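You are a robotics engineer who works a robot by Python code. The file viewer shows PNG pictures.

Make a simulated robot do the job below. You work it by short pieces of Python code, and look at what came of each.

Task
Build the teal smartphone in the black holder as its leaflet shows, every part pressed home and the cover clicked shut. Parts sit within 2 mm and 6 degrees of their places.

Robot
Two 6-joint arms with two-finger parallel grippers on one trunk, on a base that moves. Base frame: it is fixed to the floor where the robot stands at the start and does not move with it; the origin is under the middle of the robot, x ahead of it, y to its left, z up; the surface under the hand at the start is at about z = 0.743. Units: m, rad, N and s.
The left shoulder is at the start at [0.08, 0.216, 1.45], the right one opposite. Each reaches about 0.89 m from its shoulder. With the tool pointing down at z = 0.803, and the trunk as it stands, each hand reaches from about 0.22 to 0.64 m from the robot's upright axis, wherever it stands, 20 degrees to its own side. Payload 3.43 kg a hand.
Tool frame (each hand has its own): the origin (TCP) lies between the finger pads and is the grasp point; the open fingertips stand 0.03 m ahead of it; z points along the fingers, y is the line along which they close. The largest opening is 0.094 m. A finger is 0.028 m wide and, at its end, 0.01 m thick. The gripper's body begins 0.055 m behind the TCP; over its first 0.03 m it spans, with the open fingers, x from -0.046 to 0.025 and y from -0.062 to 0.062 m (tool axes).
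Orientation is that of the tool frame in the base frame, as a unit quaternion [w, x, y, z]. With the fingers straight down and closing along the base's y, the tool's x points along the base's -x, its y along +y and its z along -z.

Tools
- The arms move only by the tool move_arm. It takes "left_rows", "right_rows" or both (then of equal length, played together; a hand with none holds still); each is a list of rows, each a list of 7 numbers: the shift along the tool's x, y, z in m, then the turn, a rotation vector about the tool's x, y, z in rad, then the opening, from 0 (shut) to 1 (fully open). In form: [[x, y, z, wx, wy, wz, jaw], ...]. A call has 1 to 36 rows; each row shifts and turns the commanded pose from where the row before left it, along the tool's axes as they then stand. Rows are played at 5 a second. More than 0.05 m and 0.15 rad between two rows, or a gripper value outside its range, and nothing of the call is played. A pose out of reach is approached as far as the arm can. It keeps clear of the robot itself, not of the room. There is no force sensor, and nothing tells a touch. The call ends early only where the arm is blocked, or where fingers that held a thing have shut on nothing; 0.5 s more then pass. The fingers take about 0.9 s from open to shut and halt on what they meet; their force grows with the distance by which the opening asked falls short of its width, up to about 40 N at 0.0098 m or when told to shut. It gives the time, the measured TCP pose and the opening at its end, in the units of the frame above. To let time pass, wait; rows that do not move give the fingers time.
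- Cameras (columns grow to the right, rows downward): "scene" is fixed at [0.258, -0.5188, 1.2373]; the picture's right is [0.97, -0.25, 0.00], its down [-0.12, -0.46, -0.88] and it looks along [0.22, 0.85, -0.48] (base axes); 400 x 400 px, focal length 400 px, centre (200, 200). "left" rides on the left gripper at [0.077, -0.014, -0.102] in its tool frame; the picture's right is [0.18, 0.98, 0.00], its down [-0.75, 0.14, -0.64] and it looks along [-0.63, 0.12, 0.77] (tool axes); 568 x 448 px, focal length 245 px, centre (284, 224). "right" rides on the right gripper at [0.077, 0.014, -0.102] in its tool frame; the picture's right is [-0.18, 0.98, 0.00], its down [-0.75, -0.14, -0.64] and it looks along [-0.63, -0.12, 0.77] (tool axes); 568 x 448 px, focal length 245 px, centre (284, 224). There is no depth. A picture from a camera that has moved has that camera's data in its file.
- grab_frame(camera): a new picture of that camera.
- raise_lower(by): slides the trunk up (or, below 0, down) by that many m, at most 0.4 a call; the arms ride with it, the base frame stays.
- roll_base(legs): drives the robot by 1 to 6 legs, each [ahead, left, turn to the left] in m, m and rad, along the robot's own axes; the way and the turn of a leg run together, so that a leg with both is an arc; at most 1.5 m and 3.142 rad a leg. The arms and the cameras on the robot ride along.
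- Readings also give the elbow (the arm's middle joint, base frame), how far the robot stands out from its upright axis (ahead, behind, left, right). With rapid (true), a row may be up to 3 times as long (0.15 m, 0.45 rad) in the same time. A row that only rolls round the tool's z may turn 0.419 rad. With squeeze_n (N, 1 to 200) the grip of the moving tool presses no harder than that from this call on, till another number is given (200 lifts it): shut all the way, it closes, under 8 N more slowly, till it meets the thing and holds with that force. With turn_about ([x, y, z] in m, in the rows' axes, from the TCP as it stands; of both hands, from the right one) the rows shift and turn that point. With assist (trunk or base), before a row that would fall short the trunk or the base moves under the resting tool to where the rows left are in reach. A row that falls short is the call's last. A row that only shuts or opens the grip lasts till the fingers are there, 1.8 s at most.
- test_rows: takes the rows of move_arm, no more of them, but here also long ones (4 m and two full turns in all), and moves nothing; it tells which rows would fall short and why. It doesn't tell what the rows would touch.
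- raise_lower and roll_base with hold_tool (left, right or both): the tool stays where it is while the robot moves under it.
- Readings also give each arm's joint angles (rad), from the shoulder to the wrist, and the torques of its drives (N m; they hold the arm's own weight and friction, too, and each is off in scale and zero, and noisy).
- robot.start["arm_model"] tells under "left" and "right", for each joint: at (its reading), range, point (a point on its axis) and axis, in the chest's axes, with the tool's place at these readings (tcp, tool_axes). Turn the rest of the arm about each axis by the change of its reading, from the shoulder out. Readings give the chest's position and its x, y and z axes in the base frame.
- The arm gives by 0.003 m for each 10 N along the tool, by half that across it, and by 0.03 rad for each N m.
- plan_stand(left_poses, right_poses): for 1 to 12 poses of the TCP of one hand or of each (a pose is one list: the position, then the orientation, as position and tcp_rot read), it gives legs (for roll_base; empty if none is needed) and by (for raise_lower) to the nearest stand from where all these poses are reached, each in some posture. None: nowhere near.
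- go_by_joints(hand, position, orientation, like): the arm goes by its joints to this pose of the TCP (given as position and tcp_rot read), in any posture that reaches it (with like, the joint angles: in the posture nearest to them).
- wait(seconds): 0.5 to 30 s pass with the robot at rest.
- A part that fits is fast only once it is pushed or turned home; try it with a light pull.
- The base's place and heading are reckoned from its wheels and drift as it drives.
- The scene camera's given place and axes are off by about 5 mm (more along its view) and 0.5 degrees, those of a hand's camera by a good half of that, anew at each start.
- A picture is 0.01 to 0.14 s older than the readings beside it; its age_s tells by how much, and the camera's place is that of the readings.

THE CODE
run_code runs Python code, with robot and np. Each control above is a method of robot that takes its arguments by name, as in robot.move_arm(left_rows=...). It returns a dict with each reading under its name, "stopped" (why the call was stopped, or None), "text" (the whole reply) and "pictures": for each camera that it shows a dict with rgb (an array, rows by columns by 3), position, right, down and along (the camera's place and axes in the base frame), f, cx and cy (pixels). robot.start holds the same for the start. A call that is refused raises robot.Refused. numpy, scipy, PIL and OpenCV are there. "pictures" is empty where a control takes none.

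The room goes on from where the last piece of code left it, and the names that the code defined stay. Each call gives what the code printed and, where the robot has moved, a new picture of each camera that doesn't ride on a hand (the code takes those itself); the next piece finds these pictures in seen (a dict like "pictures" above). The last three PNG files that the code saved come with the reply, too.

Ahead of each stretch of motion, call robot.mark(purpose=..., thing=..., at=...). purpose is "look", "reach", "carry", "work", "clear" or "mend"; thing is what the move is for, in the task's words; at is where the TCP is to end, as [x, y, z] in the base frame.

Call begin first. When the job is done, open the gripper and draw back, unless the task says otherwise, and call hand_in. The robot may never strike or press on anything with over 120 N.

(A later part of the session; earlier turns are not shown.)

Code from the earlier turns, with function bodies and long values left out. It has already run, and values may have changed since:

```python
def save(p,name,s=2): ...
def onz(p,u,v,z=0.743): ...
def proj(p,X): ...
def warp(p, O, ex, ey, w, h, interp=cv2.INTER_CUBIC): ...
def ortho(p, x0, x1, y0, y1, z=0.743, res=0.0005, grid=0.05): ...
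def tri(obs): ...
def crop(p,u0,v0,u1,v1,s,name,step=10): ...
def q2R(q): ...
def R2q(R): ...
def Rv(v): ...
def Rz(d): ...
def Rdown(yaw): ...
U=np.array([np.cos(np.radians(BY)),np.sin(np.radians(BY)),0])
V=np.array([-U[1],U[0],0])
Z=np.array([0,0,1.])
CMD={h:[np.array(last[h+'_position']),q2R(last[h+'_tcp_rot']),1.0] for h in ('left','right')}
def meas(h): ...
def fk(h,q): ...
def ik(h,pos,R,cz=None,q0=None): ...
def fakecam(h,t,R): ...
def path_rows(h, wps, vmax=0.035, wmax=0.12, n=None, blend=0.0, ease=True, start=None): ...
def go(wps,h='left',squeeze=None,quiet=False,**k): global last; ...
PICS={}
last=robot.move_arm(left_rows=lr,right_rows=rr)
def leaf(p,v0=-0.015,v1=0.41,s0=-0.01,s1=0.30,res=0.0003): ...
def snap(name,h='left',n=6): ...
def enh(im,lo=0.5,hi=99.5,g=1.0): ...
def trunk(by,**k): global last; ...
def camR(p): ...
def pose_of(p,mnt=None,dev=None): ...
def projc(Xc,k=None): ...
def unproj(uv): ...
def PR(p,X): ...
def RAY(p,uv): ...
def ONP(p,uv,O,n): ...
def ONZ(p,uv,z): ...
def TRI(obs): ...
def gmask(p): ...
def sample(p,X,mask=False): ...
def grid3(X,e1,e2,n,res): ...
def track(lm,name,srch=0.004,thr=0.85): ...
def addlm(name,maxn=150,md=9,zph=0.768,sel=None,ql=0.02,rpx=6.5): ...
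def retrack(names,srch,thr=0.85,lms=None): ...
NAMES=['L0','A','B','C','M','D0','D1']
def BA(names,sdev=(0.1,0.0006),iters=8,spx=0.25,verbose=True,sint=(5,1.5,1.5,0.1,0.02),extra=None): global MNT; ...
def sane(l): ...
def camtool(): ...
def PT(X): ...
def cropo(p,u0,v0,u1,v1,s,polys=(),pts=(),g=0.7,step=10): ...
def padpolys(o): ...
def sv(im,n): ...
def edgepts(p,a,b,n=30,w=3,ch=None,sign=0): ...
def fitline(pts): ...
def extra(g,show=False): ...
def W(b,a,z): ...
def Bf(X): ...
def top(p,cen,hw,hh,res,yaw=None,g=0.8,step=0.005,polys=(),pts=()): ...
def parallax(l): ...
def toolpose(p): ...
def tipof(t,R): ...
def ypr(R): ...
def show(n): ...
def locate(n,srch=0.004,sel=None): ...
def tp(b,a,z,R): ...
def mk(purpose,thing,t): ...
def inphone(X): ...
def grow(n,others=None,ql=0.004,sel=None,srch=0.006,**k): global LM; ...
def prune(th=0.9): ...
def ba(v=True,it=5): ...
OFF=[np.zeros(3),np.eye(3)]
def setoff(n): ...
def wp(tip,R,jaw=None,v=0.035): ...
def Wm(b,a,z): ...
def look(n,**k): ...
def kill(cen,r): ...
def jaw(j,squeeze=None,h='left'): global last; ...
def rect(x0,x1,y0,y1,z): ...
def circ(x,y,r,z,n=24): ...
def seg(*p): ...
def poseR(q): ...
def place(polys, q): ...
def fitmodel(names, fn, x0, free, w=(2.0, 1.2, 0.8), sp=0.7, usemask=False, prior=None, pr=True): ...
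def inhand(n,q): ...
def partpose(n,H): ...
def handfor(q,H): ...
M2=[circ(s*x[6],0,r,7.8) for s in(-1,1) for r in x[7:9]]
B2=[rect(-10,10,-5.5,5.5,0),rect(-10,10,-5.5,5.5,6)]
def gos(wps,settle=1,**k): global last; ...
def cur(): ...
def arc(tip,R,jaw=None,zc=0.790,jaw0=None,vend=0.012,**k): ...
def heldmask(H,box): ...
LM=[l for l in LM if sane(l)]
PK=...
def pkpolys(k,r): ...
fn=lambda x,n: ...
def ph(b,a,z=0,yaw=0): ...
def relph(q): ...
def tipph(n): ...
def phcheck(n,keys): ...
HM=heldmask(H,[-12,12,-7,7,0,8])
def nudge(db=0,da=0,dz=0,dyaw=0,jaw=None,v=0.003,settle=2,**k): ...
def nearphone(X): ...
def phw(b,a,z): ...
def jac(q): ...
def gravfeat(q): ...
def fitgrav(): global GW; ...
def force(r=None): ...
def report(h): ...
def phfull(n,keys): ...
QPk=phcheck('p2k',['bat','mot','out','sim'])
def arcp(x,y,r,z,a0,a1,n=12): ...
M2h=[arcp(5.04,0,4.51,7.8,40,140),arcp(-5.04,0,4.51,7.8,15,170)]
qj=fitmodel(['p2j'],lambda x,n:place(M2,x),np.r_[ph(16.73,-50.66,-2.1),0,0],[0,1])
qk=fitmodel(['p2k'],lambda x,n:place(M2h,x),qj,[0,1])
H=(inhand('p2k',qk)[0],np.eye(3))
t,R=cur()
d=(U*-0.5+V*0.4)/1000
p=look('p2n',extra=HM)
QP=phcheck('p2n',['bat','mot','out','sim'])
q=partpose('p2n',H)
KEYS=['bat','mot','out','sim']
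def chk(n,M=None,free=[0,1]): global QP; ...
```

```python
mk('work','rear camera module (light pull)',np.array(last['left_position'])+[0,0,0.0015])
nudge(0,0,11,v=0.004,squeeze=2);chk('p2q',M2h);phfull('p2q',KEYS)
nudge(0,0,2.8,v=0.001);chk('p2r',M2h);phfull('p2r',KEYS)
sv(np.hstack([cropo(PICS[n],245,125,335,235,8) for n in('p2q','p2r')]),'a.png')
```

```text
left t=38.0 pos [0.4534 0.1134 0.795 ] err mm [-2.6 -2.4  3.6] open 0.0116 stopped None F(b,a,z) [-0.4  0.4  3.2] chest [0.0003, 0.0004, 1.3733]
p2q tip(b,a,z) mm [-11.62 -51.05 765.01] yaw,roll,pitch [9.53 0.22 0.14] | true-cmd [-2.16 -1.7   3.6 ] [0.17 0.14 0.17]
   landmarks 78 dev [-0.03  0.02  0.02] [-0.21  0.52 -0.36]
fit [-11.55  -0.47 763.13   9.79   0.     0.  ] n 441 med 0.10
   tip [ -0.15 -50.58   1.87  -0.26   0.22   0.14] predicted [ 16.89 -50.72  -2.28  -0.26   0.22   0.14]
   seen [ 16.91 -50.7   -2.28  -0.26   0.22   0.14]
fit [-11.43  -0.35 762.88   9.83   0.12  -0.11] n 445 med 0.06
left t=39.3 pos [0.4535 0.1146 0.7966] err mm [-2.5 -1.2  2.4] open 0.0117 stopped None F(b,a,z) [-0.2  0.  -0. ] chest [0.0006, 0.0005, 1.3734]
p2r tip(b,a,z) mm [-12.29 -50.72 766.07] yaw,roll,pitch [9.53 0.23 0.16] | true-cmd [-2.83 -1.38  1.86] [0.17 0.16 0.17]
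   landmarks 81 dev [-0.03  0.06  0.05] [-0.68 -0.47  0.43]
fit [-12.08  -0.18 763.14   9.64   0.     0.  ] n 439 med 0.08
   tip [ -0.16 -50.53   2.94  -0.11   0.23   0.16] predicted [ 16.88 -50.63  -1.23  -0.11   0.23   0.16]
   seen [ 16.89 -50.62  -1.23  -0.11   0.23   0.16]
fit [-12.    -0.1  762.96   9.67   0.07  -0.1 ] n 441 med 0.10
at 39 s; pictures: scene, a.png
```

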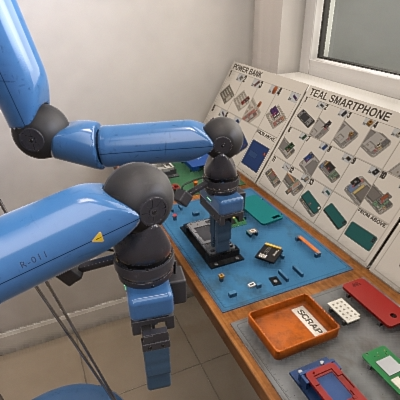

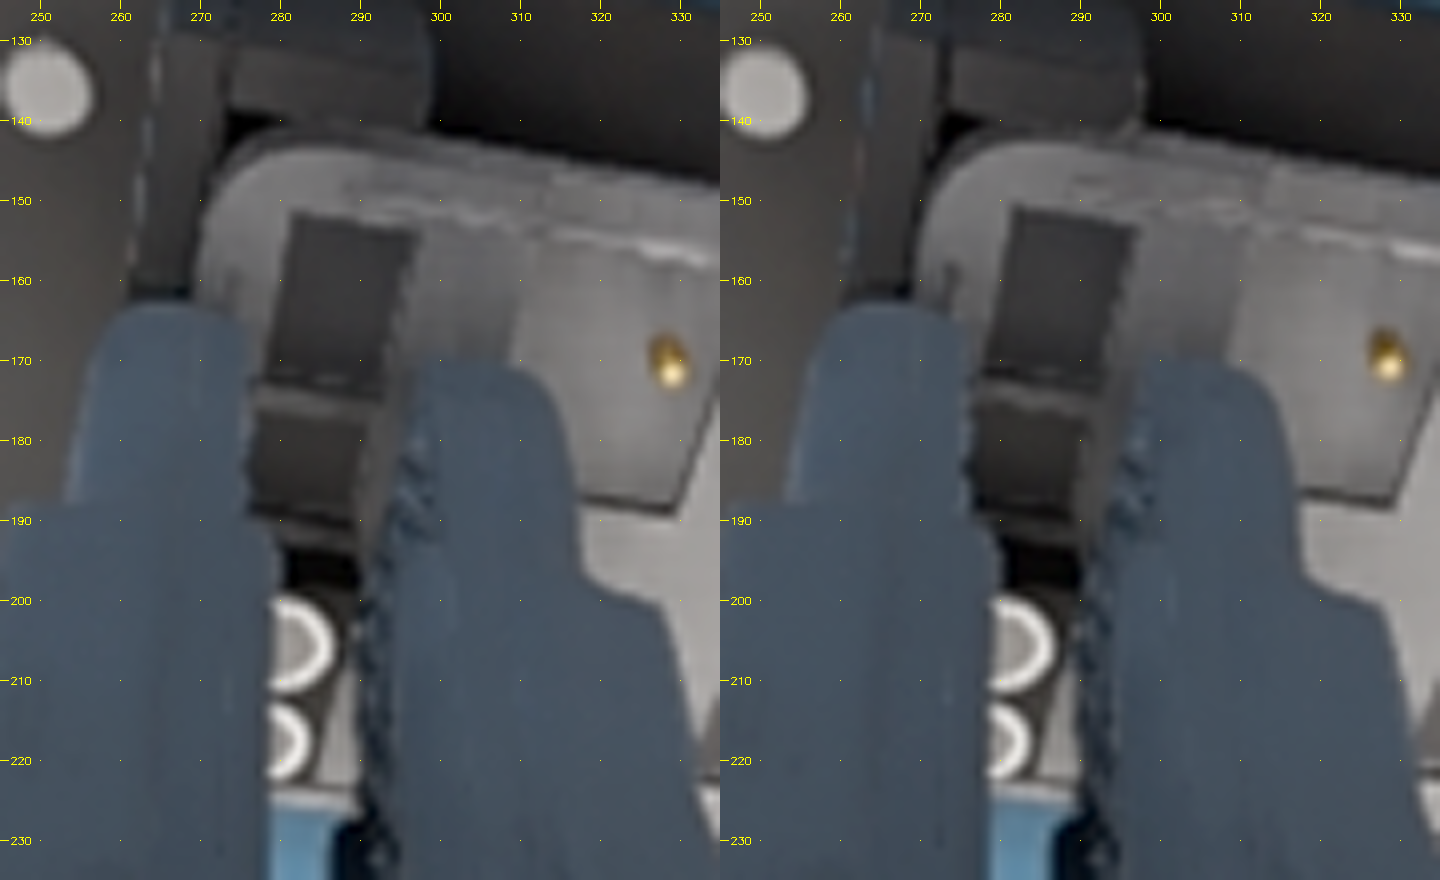

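```python
mk('mend','rear camera module',np.array(last['left_position'])+[0,0,0.003])
t,R=cur()
gos([wp(t+Z*0.013,R,0,0.005),wp(t+Z*0.003,R,0,0.005)],ease=False,settle=2,squeeze=30)
p=chk('p2s',M2h)
```

```text
left t=40.8 pos [0.4547 0.1148 0.7989] err mm [-1.3 -1.   1.7] open 0.0106 stopped None F(b,a,z) [ 0.6 -0.2 -0.9] chest [0.0007, 0.0005, 1.3734]
p2s tip(b,a,z) mm [-11.75 -50.89 768.56] yaw,roll,pitch [9.53 0.22 0.17] | true-cmd [-2.29 -1.55  1.35] [0.16 0.17 0.17]
   landmarks 84 dev [0.08 0.05 0.03] [-0.49  0.08 -0.76]
fit [-12.02  -0.15 763.1    9.68   0.     0.  ] n 450 med 0.09
   tip [  0.29 -50.74   5.46  -0.15   0.22   0.17] predicted [ 17.32 -50.85   1.29  -0.15   0.22   0.17]
   seen [ 17.36 -50.82   1.29  -0.15   0.22   0.17]
at 41 s; pictures: scene
```

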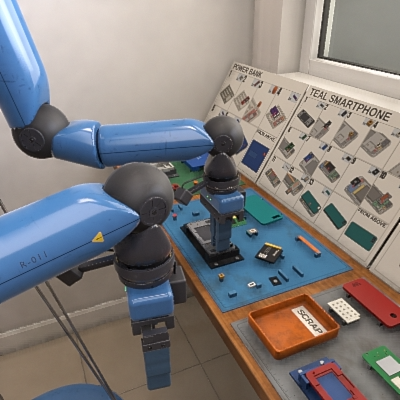

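```python
def lower(db,da,dz,dyaw=0,first=0.6,v=0.0012,settle=2):
    t,R=cur();d=(U*db+V*da)/1000;R=Rz(dyaw)@R
    gos([wp(t+d-Z*first/1000,R,None,0.0006),wp(t+d-Z*dz/1000,R,None,v)],ease=False,settle=settle)
mk('work','rear camera module',np.array(last['left_position'])-[0,0,0.0035])
lower(-0.45,0.15,5.0);chk('p2t',M2h)
if tipph('p2t')[2]<2.3:
    nudge(0,0,-14,v=0.003,settle=6);chk('p2u',M2h)
    nudge(0,0,12.5,v=0.005,settle=0)
    mk('clear','rear camera module',np.array(last['left_position']))
    jaw(0.18);p=chk('p2v',M2)
    print(relph(fitmodel(['p2v'],lambda x,n:place(M2,x),np.r_[ph(16.73,-50.66,-2.25),0,0],[0,1])))
    sv(cropo(p,240,135,335,235,8),'a.png')
```

```text
left t=42.3 pos [0.4532 0.1145 0.7962] err mm [-2.3 -1.3  4. ] open 0.0106 stopped None F(b,a,z) [0.1 0.1 2.2] chest [0.0002, 0.0004, 1.3734]
p2t tip(b,a,z) mm [-12.24 -50.69 765.03] yaw,roll,pitch [9.53 0.2  0.11] | true-cmd [-2.33 -1.5   2.81] [0.15 0.11 0.18]
   landmarks 79 dev [-0.06  0.01 -0.05] [ 0.25 -0.69 -0.48]
fit [-11.86  -0.22 763.13   9.82   0.     0.  ] n 440 med 0.10
   tip [ -0.48 -50.47   1.9   -0.29   0.2    0.11] predicted [ 16.56 -50.62  -2.25  -0.29   0.2    0.11]
   seen [ 16.6  -50.6   -2.25  -0.29   0.2    0.11]
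left t=44.8 pos [0.4528 0.115  0.7939] err mm [-2.7 -0.8 15.7] open 0.0106 stopped None F(b,a,z) [-2.   3.9 29.1] chest [-0.0035, -0.0005, 1.3744]
p2u tip(b,a,z) mm [-11.83 -51.08 764.36] yaw,roll,pitch [ 9.5   0.09 -0.43] | true-cmd [-1.92 -1.89 16.15] [ 0.13 -0.45  0.14]
   landmarks 80 dev [-0.02  0.02  0.01] [-0.48 -0.61 -0.55]
fit [-11.67  -0.58 763.21   9.77   0.     0.  ] n 443 med 0.10
   tip [ -0.22 -50.5    1.15  -0.28   0.09  -0.43] predicted [ 16.86 -50.66  -2.84  -0.28   0.09  -0.43]
   seen [ 16.9  -50.62  -2.84  -0.28   0.09  -0.43]
left t=45.8 pos [0.4533 0.1146 0.7959] err mm [-2.2 -1.2  5.2] open 0.0106 stopped None F(b,a,z) [0.4 0.3 3.1] chest [-0.0003, -0.0006, 1.3744]
left t=46.8 pos [0.4541 0.114  0.7951] err mm [-1.4 -1.8  4.4] open 0.0165 stopped None F(b,a,z) [-0.1 -0.1  1.5] chest [0.0001, -0.0004, 1.3747]
p2v tip(b,a,z) mm [-11.89 -51.09 763.49] yaw,roll,pitch [9.51 0.22 0.09] | true-cmd [-1.98 -1.89  2.78] [0.18 0.09 0.16]
   landmarks 80 dev [-0.03 -0.02  0.04] [-0.69 -1.15 -0.25]
fit [-11.61   0.28 763.16   9.83   0.     0.  ] n 439 med 0.09
   tip [ -0.41 -51.36   0.33  -0.32   0.22   0.09] predicted [ 16.64 -51.52  -3.82  -0.32   0.22   0.09]
   seen [ 17.74 -50.21  -3.82  -0.32   0.22   0.09]
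fit [  5.11 -50.1  760.91   9.83   0.     0.  ] n 92 med 0.14
[ 16.6  -50.42  -2.25   0.     0.     0.  ]
at 47 s; pictures: scene, a.png
```

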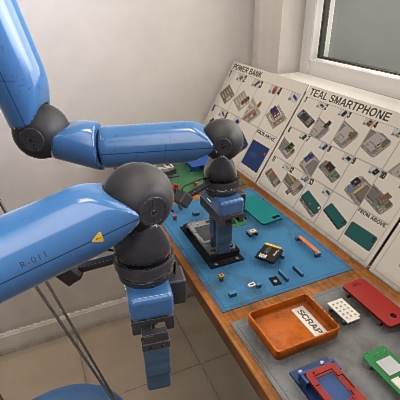

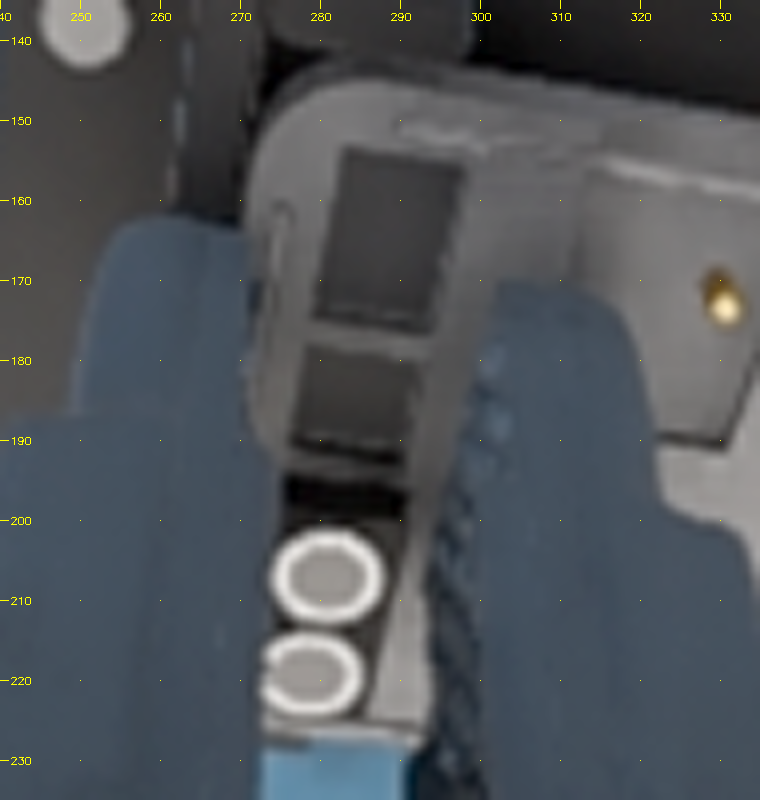

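```python
KEYP=['L0','A','B','C','M','D0','D1','g2a','g2b','p2a','p2v']
NAMES[:]=KEYP
for l in LM:
    for n in list(l['obs']):
        if n not in KEYP and n!=l['ref']: del l['obs'][n]
def boxedges(q,n,x0,x1,y0,y1,z0,z1,bottom=True):
    # top outline plus the bottom edges of the faces turned to the camera
    c=poseR(q).T@(pose_of(PICS[n])[0]-Wm(*q[:3]))*1000
    out=[rect(x0,x1,y0,y1,z1)]
    if bottom:
        if c[0]<x0-20: out.append(seg([x0,y0,z0],[x0,y1,z0]))
        if c[0]>x1+20: out.append(seg([x1,y0,z0],[x1,y1,z0]))
        if c[1]<y0-20: out.append(seg([x0,y0,z0],[x1,y0,z0]))
        if c[1]>y1+20: out.append(seg([x0,y1,z0],[x1,y1,z0]))
    return out
def views(names,q,polyfn,hw=0.012,hh=0.014,res=0.00005,z=0):
    return np.hstack([top(PICS[n],Wm(q[0],q[1],q[2]+z),hw,hh,res,yaw=q[3],polys=[(np.vstack([pl,pl[::-1]]),(255,0,0)) for pl in polyfn(n)]) for n in names])
X=Bf(TRI([('D1',64.8,23.8),('p2a',164.3,67.8),('D0',128.5,22.7)])[0])*1000;print(X)
q30=np.r_[X,9.7,0,0]
f3=lambda x,n:place(boxedges(q30,n,-x[6],x[6],-x[7],x[7],-x[8],0),x)
x3=fitmodel(['D0','D1','p2a','p2v'],f3,np.r_[q30,4.3,4.3,5],[0,1,2,3,6,7,8],sp=0.4)
X=Bf(TRI([('D1',41.8,92.3),('p2a',117.5,134.3),('D0',101.5,74.3)])[0])*1000;print(X)
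q40=np.r_[X,15,0,0]
f4=lambda x,n:place(boxedges(q40,n,-x[6],x[6],-x[7],x[7],-x[8],0),x)
x4=fitmodel(['D0','D1','p2a','p2v'],f4,np.r_[q40,6.5,4.3,4.5],[0,1,2,3,6,7,8],sp=0.4)
sv(np.vstack([views(['D1','p2a','p2v'],x3,lambda n:f3(x3,n)),views(['D1','p2a','p2v'],x4,lambda n:f4(x4,n),0.0192,0.0224,0.00008)]),'a.png')
```

```text
[ -43.8869 -121.4339  756.5851]
fit [ -43.62 -121.4   756.32    9.64    0.      0.      4.32    4.34    5.55] n 444 med 0.11
[   1.8937 -160.0182  745.1096]
fit [   1.39 -158.38  746.5    12.87    0.      0.      6.68    4.43    4.21] n 557 med 0.08
at 47 s; pictures: a.png
```

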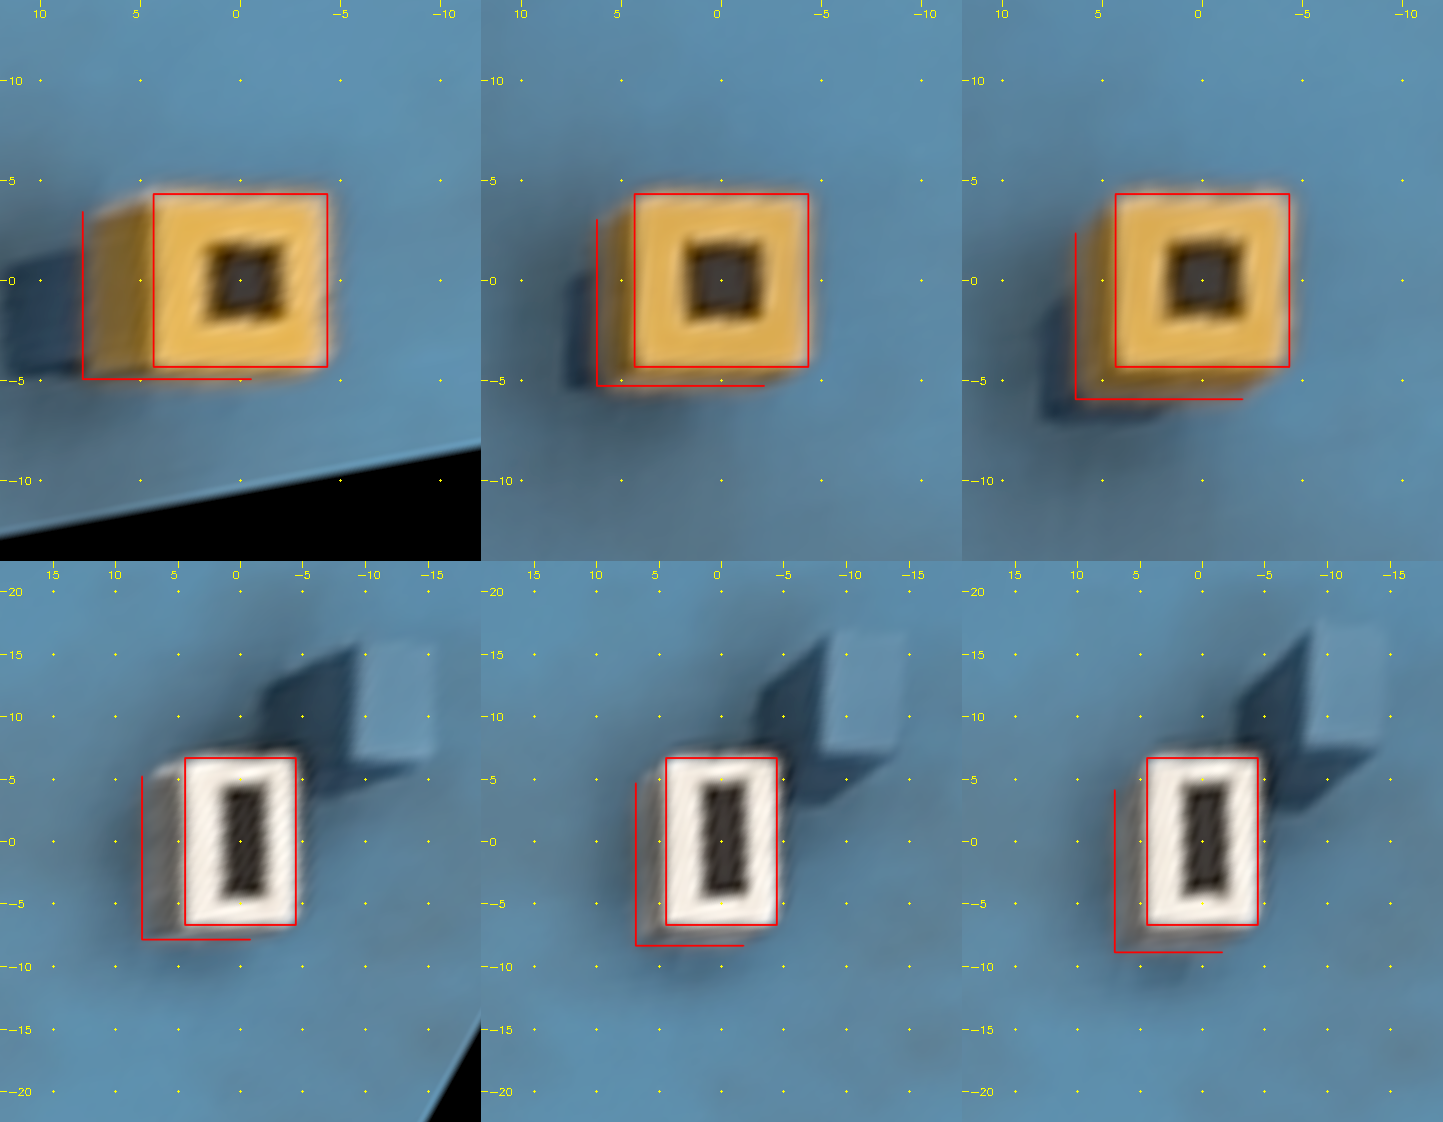

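```python
OFF0=(U*-2.2+V*-1.4+Z*1.7)/1000
def resetoff(): OFF[0]=OFF0.copy();OFF[1]=Rv(np.radians([0.08,0.05,0.16]))
resetoff()
H=(np.array([8.7,0,1.9])/1000,np.eye(3))
tip,R=handfor(x3[:6],H);mk('reach','front camera',tip+Z*0.03)
arc(tip,R,0.175,zc=0.779,vend=0.009,settle=2)
p=look('g3a');print('target',Bf(tip)*1000,'in hand',inhand('g3a',x3[:6])[0]*1000)
M3=[rect(-4.32,4.32,-4.33,4.33,0),rect(-1.9,1.9,-1.9,1.9,0.1)]
fitmodel(['g3a'],lambda x,n:place(M3,x),x3[:6],[0,1,3])
sv(cropo(p,240,150,335,235,8,[PR(p,pl) for pl in place(M3,x3[:6])]),'a.png')
```

```text
left t=48.7 pos [0.4257 0.0396 0.7861] err mm [-2.1  0.3  3.4] open 0.0165 stopped None F(b,a,z) [ 0.4  0.  -0.2] chest [0.0002, -0.0003, 1.3747]
g3a tip(b,a,z) mm [ -51.9  -121.03  754.71] yaw,roll,pitch [ 9.5  -0.13  0.13] | true-cmd [-1.79 -1.04  2.  ] [-0.07  0.16  0.02]
   landmarks 29 dev [ 0.05  0.04 -0.  ] [-0.59 -0.2   0.23]
target [ -52.3166 -121.3939  754.4189] in hand [ 8.2834 -0.3438  1.6233]
fit [ -43.43 -121.24  756.32    9.68    0.      0.  ] n 57 med 0.14
at 49 s; pictures: scene, a.png
```

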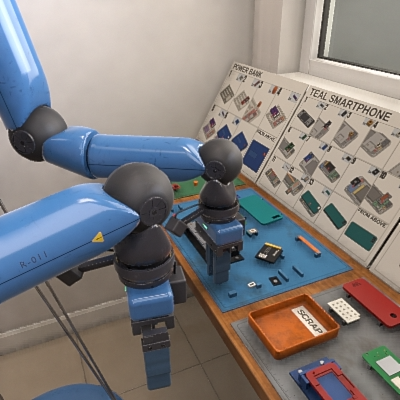

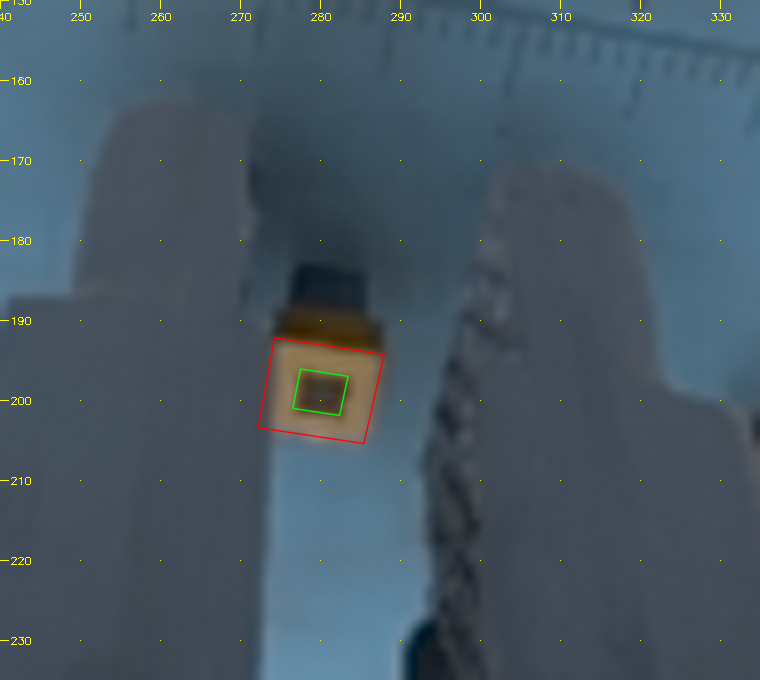

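```python
q3=fitmodel(['g3a'],lambda x,n:place(M3,x),x3[:6],[0,1]);kill(Wm(*q3[:3]),0.012)
jaw(0,25);p=look('g3b')
h=inhand('g3b',q3)[0];h[1]=0;H=(h,np.eye(3));print(h*1000)
HM=heldmask(H,[-6,6,-6,6,-6,0])
a=cropo(p,255,170,310,220,12,[PR(p,pl) for pl in place(M3,partpose('g3b',H))])
if 0.007<last['left_opening']<0.0095:
    tip,R=handfor(ph(-0.77,-50.62,5.55+3.5),H);mk('carry','front camera',tip+Z*0.025)
    arc(tip,R,zc=0.781,vend=0.006,settle=2)
    KEYS=['bat','mot','out'];p=chk('p3a')
    sv(np.hstack([a,cropo(p,255,170,310,220,12,[PR(p,pl) for pl in place(M3,partpose('p3a',H))+place(pkpolys('fcam',PK['fcam'])+pkpolys('ear',PK['ear']),QP)])]),'a.png')
```

```text
fit [ -43.43 -121.24  756.32    9.64    0.      0.  ] n 56 med 0.14
left t=49.7 pos [0.4253 0.0393 0.7838] err mm [-2.5 -0.   1.1] open 0.008 stopped None F(b,a,z) [-0.1  0.1  0.1] chest [0.0, 0.0001, 1.375]
g3b tip(b,a,z) mm [ -51.78 -120.88  753.76] yaw,roll,pitch [ 9.5  -0.07  0.2 ] | true-cmd [-1.66 -0.89  1.04] [-0.02  0.24  0.02]
   landmarks 29 dev [0.03 0.02 0.01] [-0.81 -0.65  0.14]
[8.3418 0.     2.592 ]
left t=51.9 pos [0.4438 0.1135 0.8004] err mm [-3.3 -1.2  2.5] open 0.008 stopped None F(b,a,z) [-0.6  0.1  0.3] chest [0.0, 0.0001, 1.375]
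p3a tip(b,a,z) mm [-21.06 -49.65 770.49] yaw,roll,pitch [ 9.5  -0.12  0.18] | true-cmd [-2.66 -0.69  2.57] [-0.07  0.2  -0.17]
   landmarks 78 dev [-0.03  0.08  0.01] [ 0.49 -0.07 -0.54]
fit [-11.61   0.22 763.19   9.85   0.     0.  ] n 398 med 0.10
   tip [ -9.58 -49.85   7.3   -0.35  -0.12   0.18] predicted [ -1.23 -49.9    9.87  -0.35  -0.12   0.18]
at 52 s; pictures: scene, a.png
```

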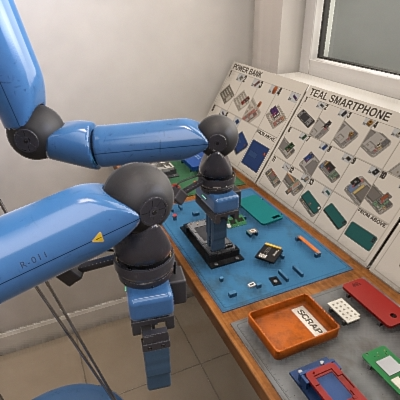

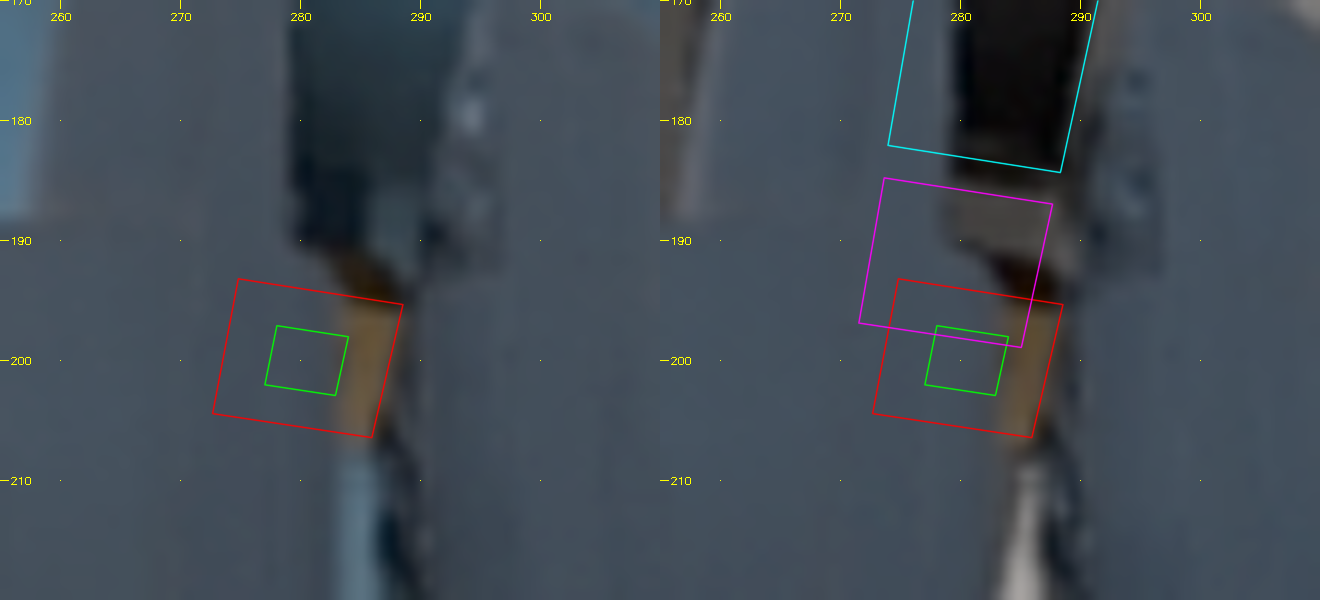

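```python
nudge(0.1,-0.15,-2.4,0.2,v=0.0012);p=chk('p3b')
```

```text
left t=53.2 pos [0.4438 0.113  0.7974] err mm [-3.4 -1.5  1.9] open 0.008 stopped None F(b,a,z) [-0.8 -0.2  0.4] chest [0.0, 0.0001, 1.375]
p3b tip(b,a,z) mm [-20.96 -50.67 767.64] yaw,roll,pitch [10.03 -0.1   0.2 ] | true-cmd [-2.65 -1.55  2.12] [-0.05  0.23  0.16]
   landmarks 71 dev [-0.06  0.06  0.07] [-1.13 -0.96 -1.37]
fit [-11.64   0.17 763.26   9.86   0.     0.  ] n 390 med 0.10
   tip [ -9.46 -50.82   4.38   0.17  -0.1    0.2 ] predicted [ -1.11 -50.79   6.94   0.17  -0.1    0.2 ]
at 53 s; pictures: scene
```

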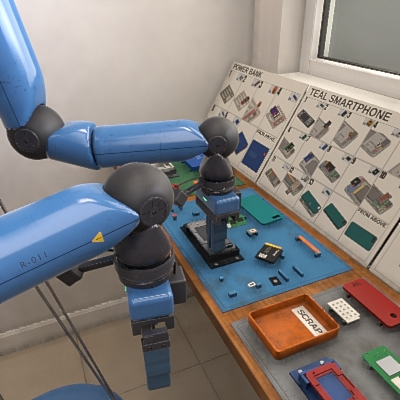

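```python
lower(0.33,0.15,4.2,first=0.4);p=chk('p3c')
sv(cropo(p,255,160,310,220,12,[PR(p,pl) for pl in place(M3,partpose('p3c',H))+place(pkpolys('fcam',PK['fcam'])+pkpolys('ear',PK['ear']),QP)]),'a.png')
```

```text
left t=54.6 pos [0.4452 0.1155 0.7955] err mm [-2.3  0.8  4.2] open 0.008 stopped None F(b,a,z) [-0.2 -0.1  3.4] chest [-0.0007, -0.0008, 1.3743]
p3c tip(b,a,z) mm [-20.19 -49.89 764.72] yaw,roll,pitch [10.   -0.18  0.1 ] | true-cmd [-2.22 -0.93  3.4 ] [-0.12  0.12  0.13]
   landmarks 71 dev [-0.01  0.05 -0.05] [ 0.53  0.22 -0.  ]
fit [-11.74   0.07 763.36   9.85   0.     0.  ] n 389 med 0.09
   tip [ -8.58 -49.94   1.36   0.15  -0.18   0.1 ] predicted [ -0.23 -49.91   3.94   0.15  -0.18   0.1 ]
at 55 s; pictures: scene, a.png
```

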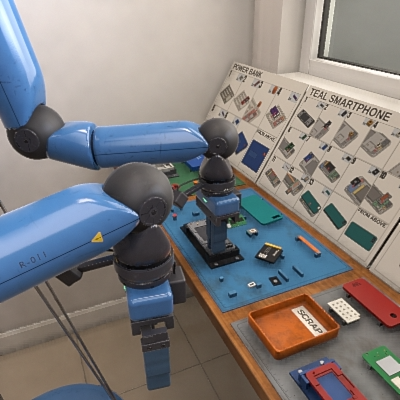

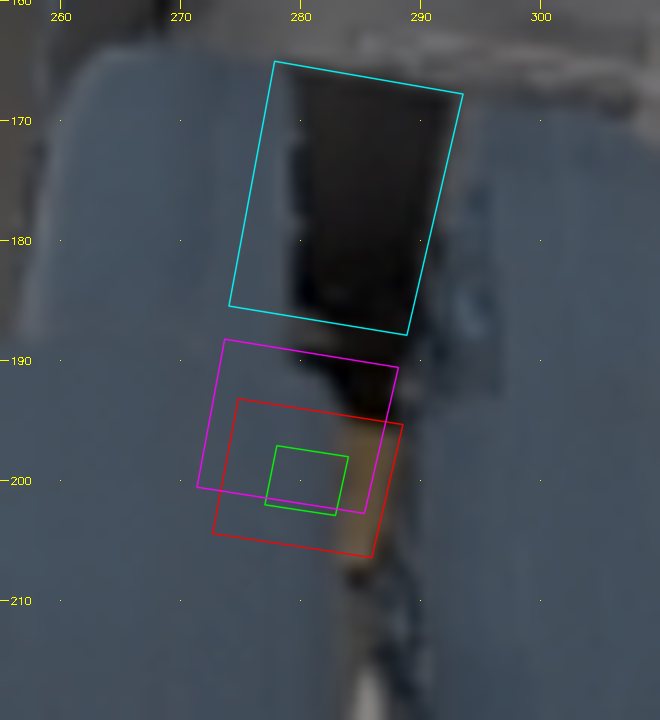

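```python
def release(j,unload=1.5,up=5.0,db=0,da=0):
    global last
    t,R=cur();j0=last['left_opening']/0.094
    rows,end=path_rows('left',[wp(t+Z*unload/1000,R,0)],n=1)
    rows+=[[0,0,0,0,0,0,j]]*3;end[2]=j
    r2,end=path_rows('left',[wp(t+(Z*(unload+up)+U*db+V*da)/1000,R,j,0.003)],start=end,ease=False)
    last=robot.move_arm(left_rows=rows+r2);CMD['left']=end;report('left')
    if last['stopped']: print(last['text'])
mk('clear','front camera',np.array(last['left_position'])+Z*0.005)
release(0.165,1.5,5.0);p=chk('p3d')
q=fitmodel(['p3d'],lambda x,n:place(M3,x),np.r_[ph(-0.77,-50.62,3.3),0,0],[0,1,3]);print(relph(q))
sv(cropo(p,255,160,310,220,12,[PR(p,pl) for pl in place(M3,ph(-0.77,-50.62,3.3))+place(pkpolys('fcam',PK['fcam'])+pkpolys('ear',PK['ear']),QP)]),'a.png')
```

```text
left t=56.6 pos [0.4461 0.1139 0.8001] err mm [-1.4 -0.8  2.3] open 0.0158 stopped None F(b,a,z) [ 0.1 -0.2 -0.9] chest [-0.0, 0.0008, 1.3743]
p3d tip(b,a,z) mm [-19.94 -50.   769.14] yaw,roll,pitch [10.   -0.18  0.16] | true-cmd [-1.97 -1.03  1.32] [-0.13  0.17  0.12]
   landmarks 73 dev [-0.   -0.06 -0.03] [-0.28 -0.02  0.49]
fit [-11.58  -0.55 763.2    9.77   0.     0.  ] n 397 med 0.08
   tip [ -8.42 -49.43   5.94   0.22  -0.18   0.16] predicted [ -0.07 -49.39   8.51   0.22  -0.18   0.16]
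fit [-12.7  -50.61 766.5    8.18   0.     0.  ] n 55 med 0.13
[ -1.18 -50.06   3.3   -1.6    0.     0.  ]
at 57 s; pictures: scene, a.png
```

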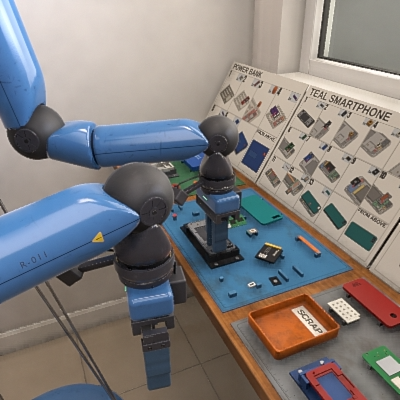

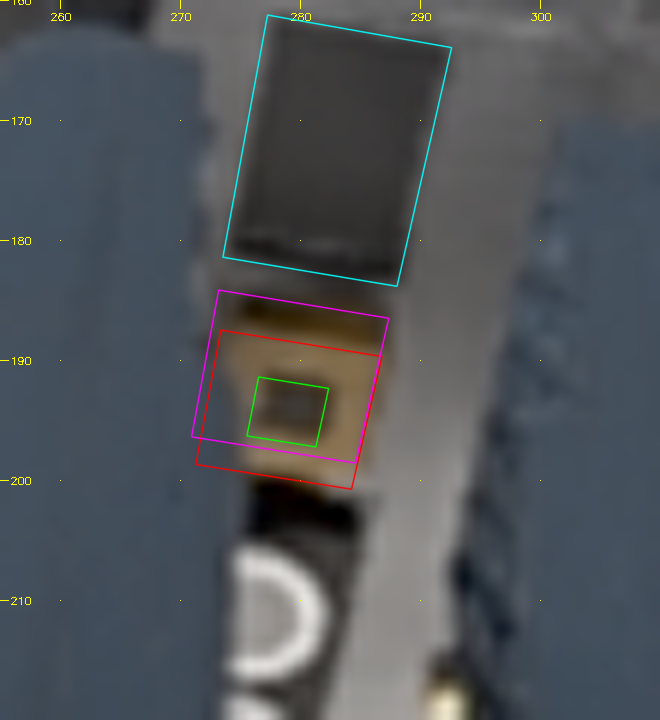

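```python
def press(name,b,a,ztop,over=10,R=None,zh=None,j=0.0,pre=()):
    R=Rdown(QP[3]) if R is None else R
    zh=ztop+3.5 if zh is None else zh
    t,_=cur();d=np.linalg.norm(phw(b,a,zh)-t)
    v=max(d/3.0,1e-5) if abs(CMD['left'][2]-j)>0.02 and d<0.03 else 0.015
    gos(list(pre)+[wp(phw(b,a,zh),R,j,v),wp(phw(b,a,ztop-over),R,j,0.0028)],ease=False,settle=4,squeeze=10)
    return chk(name)
resetoff();mk('work','front camera',phw(-11,-50.6,33))
p=press('p3e',-11,-50.6,3.0,over=11)
```

```text
left t=59.2 pos [0.4433 0.1122 0.7956] err mm [-2.  -1.4 12.1] open 0.0 stopped None F(b,a,z) [-0.6  2.4 23. ] chest [-0.0032, 0.0005, 1.3754]
p3e tip(b,a,z) mm [-22.39 -50.91 766.21] yaw,roll,pitch [ 9.72 -0.13 -0.61] | true-cmd [-2.07 -1.14 12.71] [ 0.06 -0.57  0.11]
   landmarks 69 dev [0.03 0.04 0.05] [ 0.01 -0.59  0.02]
fit [-11.62  -0.6  763.15   9.81   0.     0.  ] n 405 med 0.09
   tip [-10.86 -50.29   3.06  -0.08  -0.13  -0.61] predicted [ -2.55 -50.29   5.74  -0.08  -0.13  -0.61]
at 59 s; pictures: scene
```

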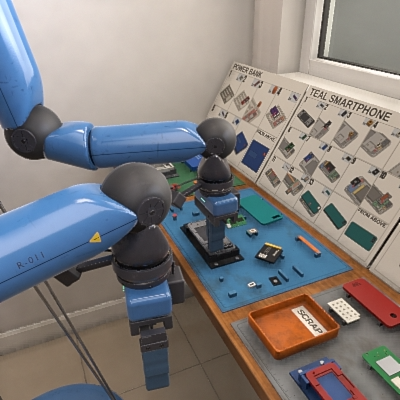

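```python
def rise(zrel,j=None):
    resetoff();t,R=cur();t=t.copy();t[2]=(QP[2]+zrel)/1000
    gos([wp(t,R,j,0.008)],settle=0,ease=False)
H=(np.array([11.6,0,1.0])/1000,np.eye(3))
tip,R=handfor(x4[:6],H);mk('reach','earpiece',tip+Z*0.03)
rise(9)
arc(tip,R,0.175,zc=0.779,vend=0.009,settle=2)
p=look('g4a');print('target',Bf(tip)*1000,'in hand',inhand('g4a',x4[:6])[0]*1000)
M4=[rect(-6.68,6.68,-4.43,4.43,0),rect(-4.6,4.6,-1.8,1.8,0.1)]
q4=fitmodel(['g4a'],lambda x,n:place(M4,x),x4[:6],[0,1])
sv(cropo(p,240,150,335,235,8,[PR(p,pl) for pl in place(M4,x4[:6])]),'a.png');save(p,'b.png')
```

```text
left t=60.2 pos [0.4432 0.1122 0.8047] err mm [-2.1 -1.4  4.2] open 0.0 stopped None F(b,a,z) [ 0.  -0.4  0.2] chest [0.0017, -0.0001, 1.3742]
left t=62.5 pos [0.4729 0.0091 0.7769] err mm [-2.8 -0.2  3.1] open 0.0152 stopped None F(b,a,z) [ 0.7 -0.6 -0.7] chest [-0.0004, 0.0012, 1.3743]
g4a tip(b,a,z) mm [ -10.14 -158.22  747.32] yaw,roll,pitch [12.87 -0.18 -0.1 ] | true-cmd [-2.15 -0.6   3.51] [-0.08 -0.09  0.16]
   landmarks 17 dev [ 0.01 -0.02  0.01] [-0.41 -0.6  -0.37]
target [ -10.1926 -159.0236  745.5014] in hand [11.5013 -0.7952 -0.8377]
fit [   1.59 -157.95  746.5    12.87    0.      0.  ] n 79 med 0.15
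at 63 s; pictures: scene, a.png, b.png
```

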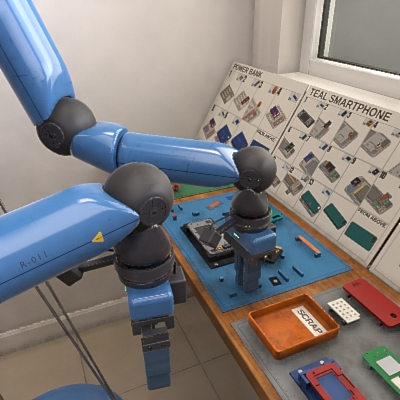

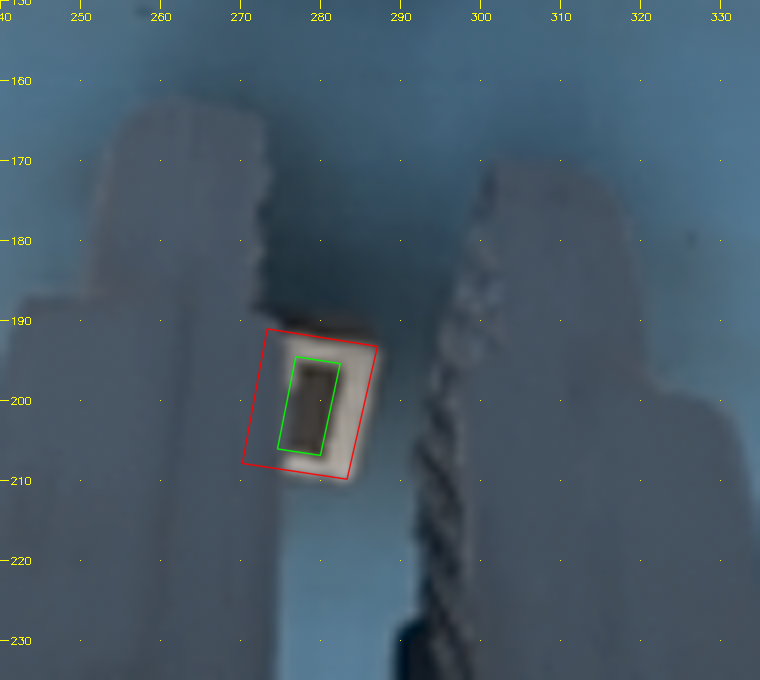

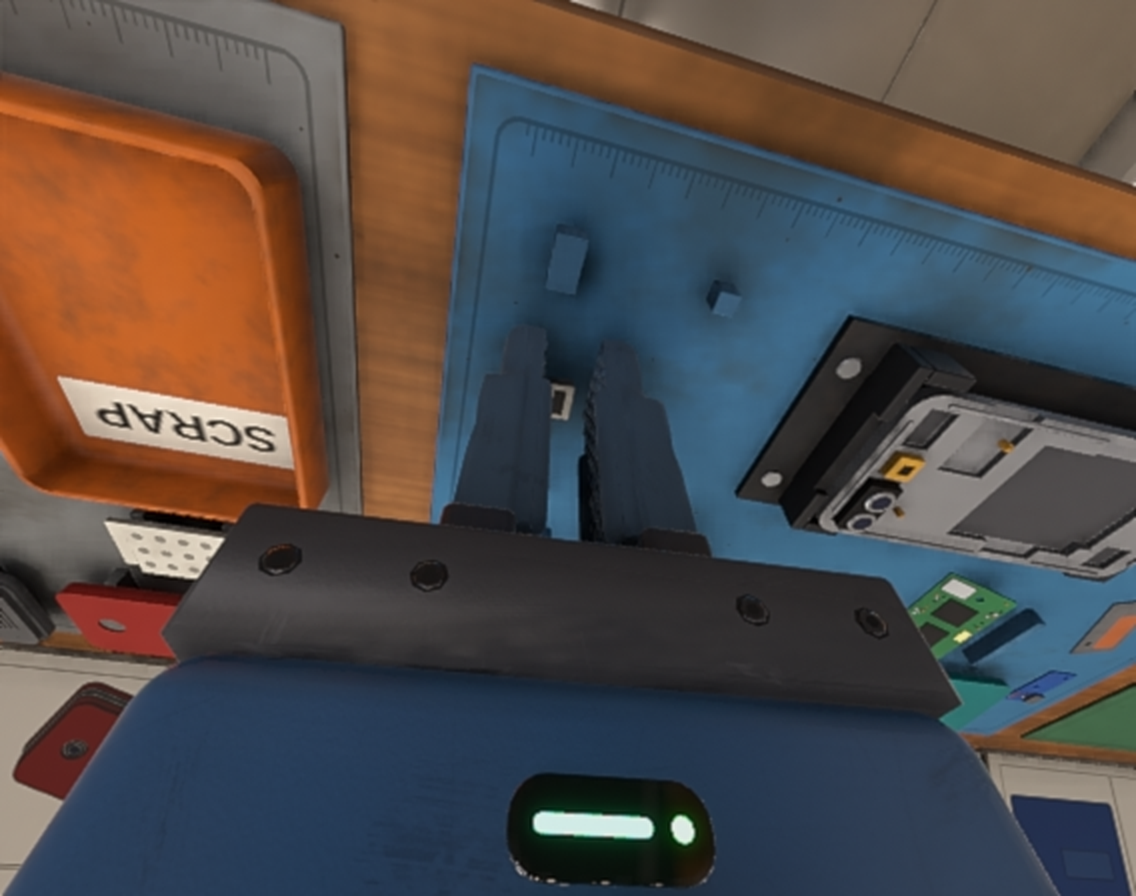

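```python
def keyframe(*ns,v=3):
    global LM
    for n in ns:
        if n not in KEYP: KEYP.append(n)
    NAMES[:]=KEYP
    for l in LM:
        for n in list(l['obs']):
            if n not in KEYP and n!=l['ref']: del l['obs'][n]
    def ok(X,k):
        b,a,z=Bf(X);return k=='table' and not (abs(b+0.009)<0.034 and abs(a-0.004)<0.07) and -0.34<a<0.34
    k0=len(LM)
    for n in ns: grow(n,maxn=300,sel=ok,ql=0.001,srch=0.005)
    ba(False,3);LM=[l for i,l in enumerate(LM) if sane(l) and not (i>=k0 and nearphone(l['X']))];retrack(ns,0.0015);ba(False,3);prune(0.7);ba(v,3)
    for n in ns: show(n)
keyframe('g3a','g4a')
x4=fitmodel(['D0','D1','p2a','p2v','g3a'],f4,x4,[0,1,2,3,6,7,8],sp=0.4);q4=fitmodel(['g4a'],lambda x,n:place(M4,x),x4[:6],[0,1])
nudge(0,0.3,-1.2);p=look('g4b');print(inhand('g4b',q4)[0]*1000)
```

```text
K [244.8989 284.0181 223.9961   0.       0.    ] +- [0.02   0.0492 0.0497 0.     0.    ]
mount deg [ 0.11 -0.06  0.13] +- [0.07 0.08 0.03] mm [ 0.72 -1.25  0.05] +- [0.24 0.29 0.56]
p2v 129 med px 0.07 [-0.04 -0.02  0.04] [-0.51 -0.93 -0.18]
g3a 150 med px 0.07 [ 0.06  0.1  -0.01] [-0.22  0.09  0.35]
g4a 137 med px 0.06 [ 0.02  0.03 -0.  ] [-0.17 -0.53 -0.18]
g3a tip(b,a,z) mm [ -51.61 -120.77  754.78] yaw,roll,pitch [ 9.49 -0.12  0.18] | true-cmd [-1.49 -0.78  2.06] [-0.06  0.21  0.01]
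g4a tip(b,a,z) mm [ -10.   -158.17  747.44] yaw,roll,pitch [12.86 -0.16 -0.05] | true-cmd [-2.01 -0.55  3.64] [-0.07 -0.04  0.15]
fit [   1.63 -158.14  746.61   12.86    0.      0.      6.67    4.43    4.2 ] n 692 med 0.09
fit [   1.74 -157.9   746.61   12.86    0.      0.  ] n 79 med 0.15
left t=63.2 pos [0.4733 0.0094 0.7759] err mm [-2.3 -0.2  3.3] open 0.0152 stopped None F(b,a,z) [ 0.1 -0.  -0.6] chest [-0.0004, 0.0011, 1.3743]
g4b tip(b,a,z) mm [  -9.98 -158.21  746.2 ] yaw,roll,pitch [12.85 -0.14 -0.03] | true-cmd [-1.99 -0.89  3.6 ] [-0.05 -0.01  0.14]
   landmarks 129 dev [-0.09  0.06  0.02] [ 0.11 -1.1   0.3 ]
[11.7219 -0.3334  0.4022]
at 63 s; pictures: scene
```

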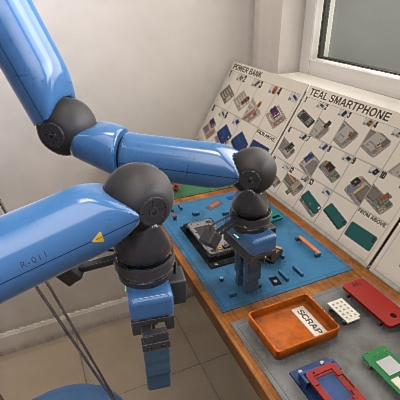

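```python
def grip(db=0,da=0,dz=0,dyaw=0,sq=25):
    global last
    t,R=cur();rows,end=path_rows('left',[wp(t+(U*db+V*da+Z*dz)/1000,Rz(dyaw)@R,None,0.002)],ease=False)
    last=robot.move_arm(left_rows=rows+[[0,0,0,0,0,0,rows[-1][6]],[0,0,0,0,0,0,0]],squeeze_n=sq);end[2]=0;CMD['left']=end;report('left')
kill(Wm(*q4[:3]),0.012)
grip(dz=-0.5);p=look('g4c')
h=inhand('g4c',q4)[0];h[1]=0;H=(h,np.eye(3));print(h*1000)
HM=heldmask(H,[-8,8,-6,6,-5,0])
a4=cropo(p,255,170,310,220,12,[PR(p,pl) for pl in place(M4,partpose('g4c',H))]);sv(a4,'a.png')
```

```text
left t=64.6 pos [0.4732 0.0088 0.7763] err mm [-2.4 -0.8  4.2] open 0.0077 stopped None F(b,a,z) [-0.5  0.3  0.6] chest [-0.0004, 0.0011, 1.3743]
g4c tip(b,a,z) mm [ -10.35 -158.11  745.61] yaw,roll,pitch [12.85 -0.12 -0.01] | true-cmd [-2.36 -0.78  3.51] [-0.03  0.02  0.14]
   landmarks 128 dev [0.   0.08 0.03] [ 0.79 -0.39 -0.17]
[12.0813  0.      1.0035]
at 65 s; pictures: scene, a.png
```

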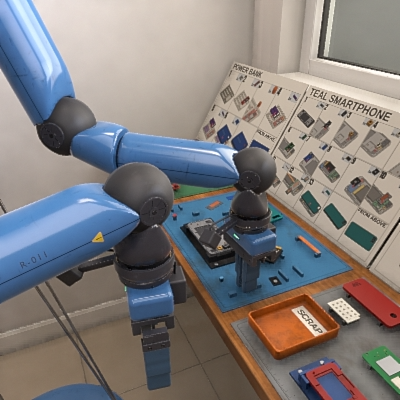

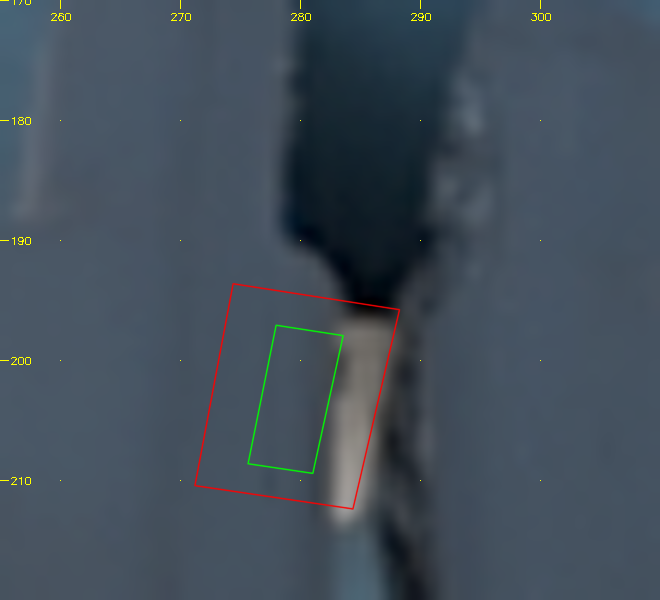

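```python
M4h=[seg([-6.68,2.2,0],[-6.68,4.0,0]),seg([6.68,3.0,0],[6.68,4.0,0]),seg([-6,4.43,0],[6,4.43,0])]
q=fitmodel(['g4c'],lambda x,n:place(M4h,x),partpose('g4c',H),[0,1],sp=0.3);print(inhand('g4c',q)[0]*1000)
H=(np.array([12.6,0,1.0])/1000,np.eye(3))
resetoff();OFF[0][2]=0.0025
tip,R=handfor(ph(-14.55,-50.64,4.2+3.0),H);mk('carry','earpiece',tip+Z*0.025)
arc(tip,R,zc=0.781,vend=0.006,settle=2)
p=chk('p4a');q=fitmodel(['p4a'],lambda x,n:place(M4h,x),partpose('p4a',H),[0,1],sp=0.3);print(inhand('p4a',q)[0]*1000)
sv(np.hstack([a4,cropo(p,255,170,310,220,12,[PR(p,pl) for pl in place(M4,partpose('p4a',H))+place(pkpolys('ear',PK['ear']),QP)])]),'a.png')
sv(top(p,Wm(*QP[:3]),0.072,0.038,0.0001,yaw=QP[3],polys=[np.vstack([pl,pl[::-1]]) for pl in place(sum([pkpolys(k,PK[k]) for k in PK],[]),QP)]),'b.png')
```

```text
fit [   2.61 -157.14  746.61   12.85   -0.12   -0.01] n 46 med 0.15
[12.9924  0.2539  1.0039]
left t=66.7 pos [0.426  0.1102 0.8001] err mm [-3.4 -0.5  3.2] open 0.0077 stopped None F(b,a,z) [ 0.1 -0.4  0.2] chest [-0.0005, 0.0011, 1.3743]
p4a tip(b,a,z) mm [-39.06 -51.02 769.68] yaw,roll,pitch [ 9.91 -0.14 -0.04] | true-cmd [-2.58 -1.12  2.83] [-0.05 -0.01  0.27]
   landmarks 96 dev [-0.04  0.03  0.03] [-0.52 -0.31 -0.94]
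fit [-11.37  -0.47 763.32   9.78   0.     0.  ] n 336 med 0.09
   tip [-27.76 -50.5    6.36   0.13  -0.14  -0.04] predicted [-15.16 -50.47   7.37   0.13  -0.14  -0.04]
fit [-25.95 -50.78 770.69   9.91  -0.14  -0.04] n 46 med 0.10
[13.1103  0.1881  1.0001]
at 67 s; pictures: scene, a.png, b.png
```

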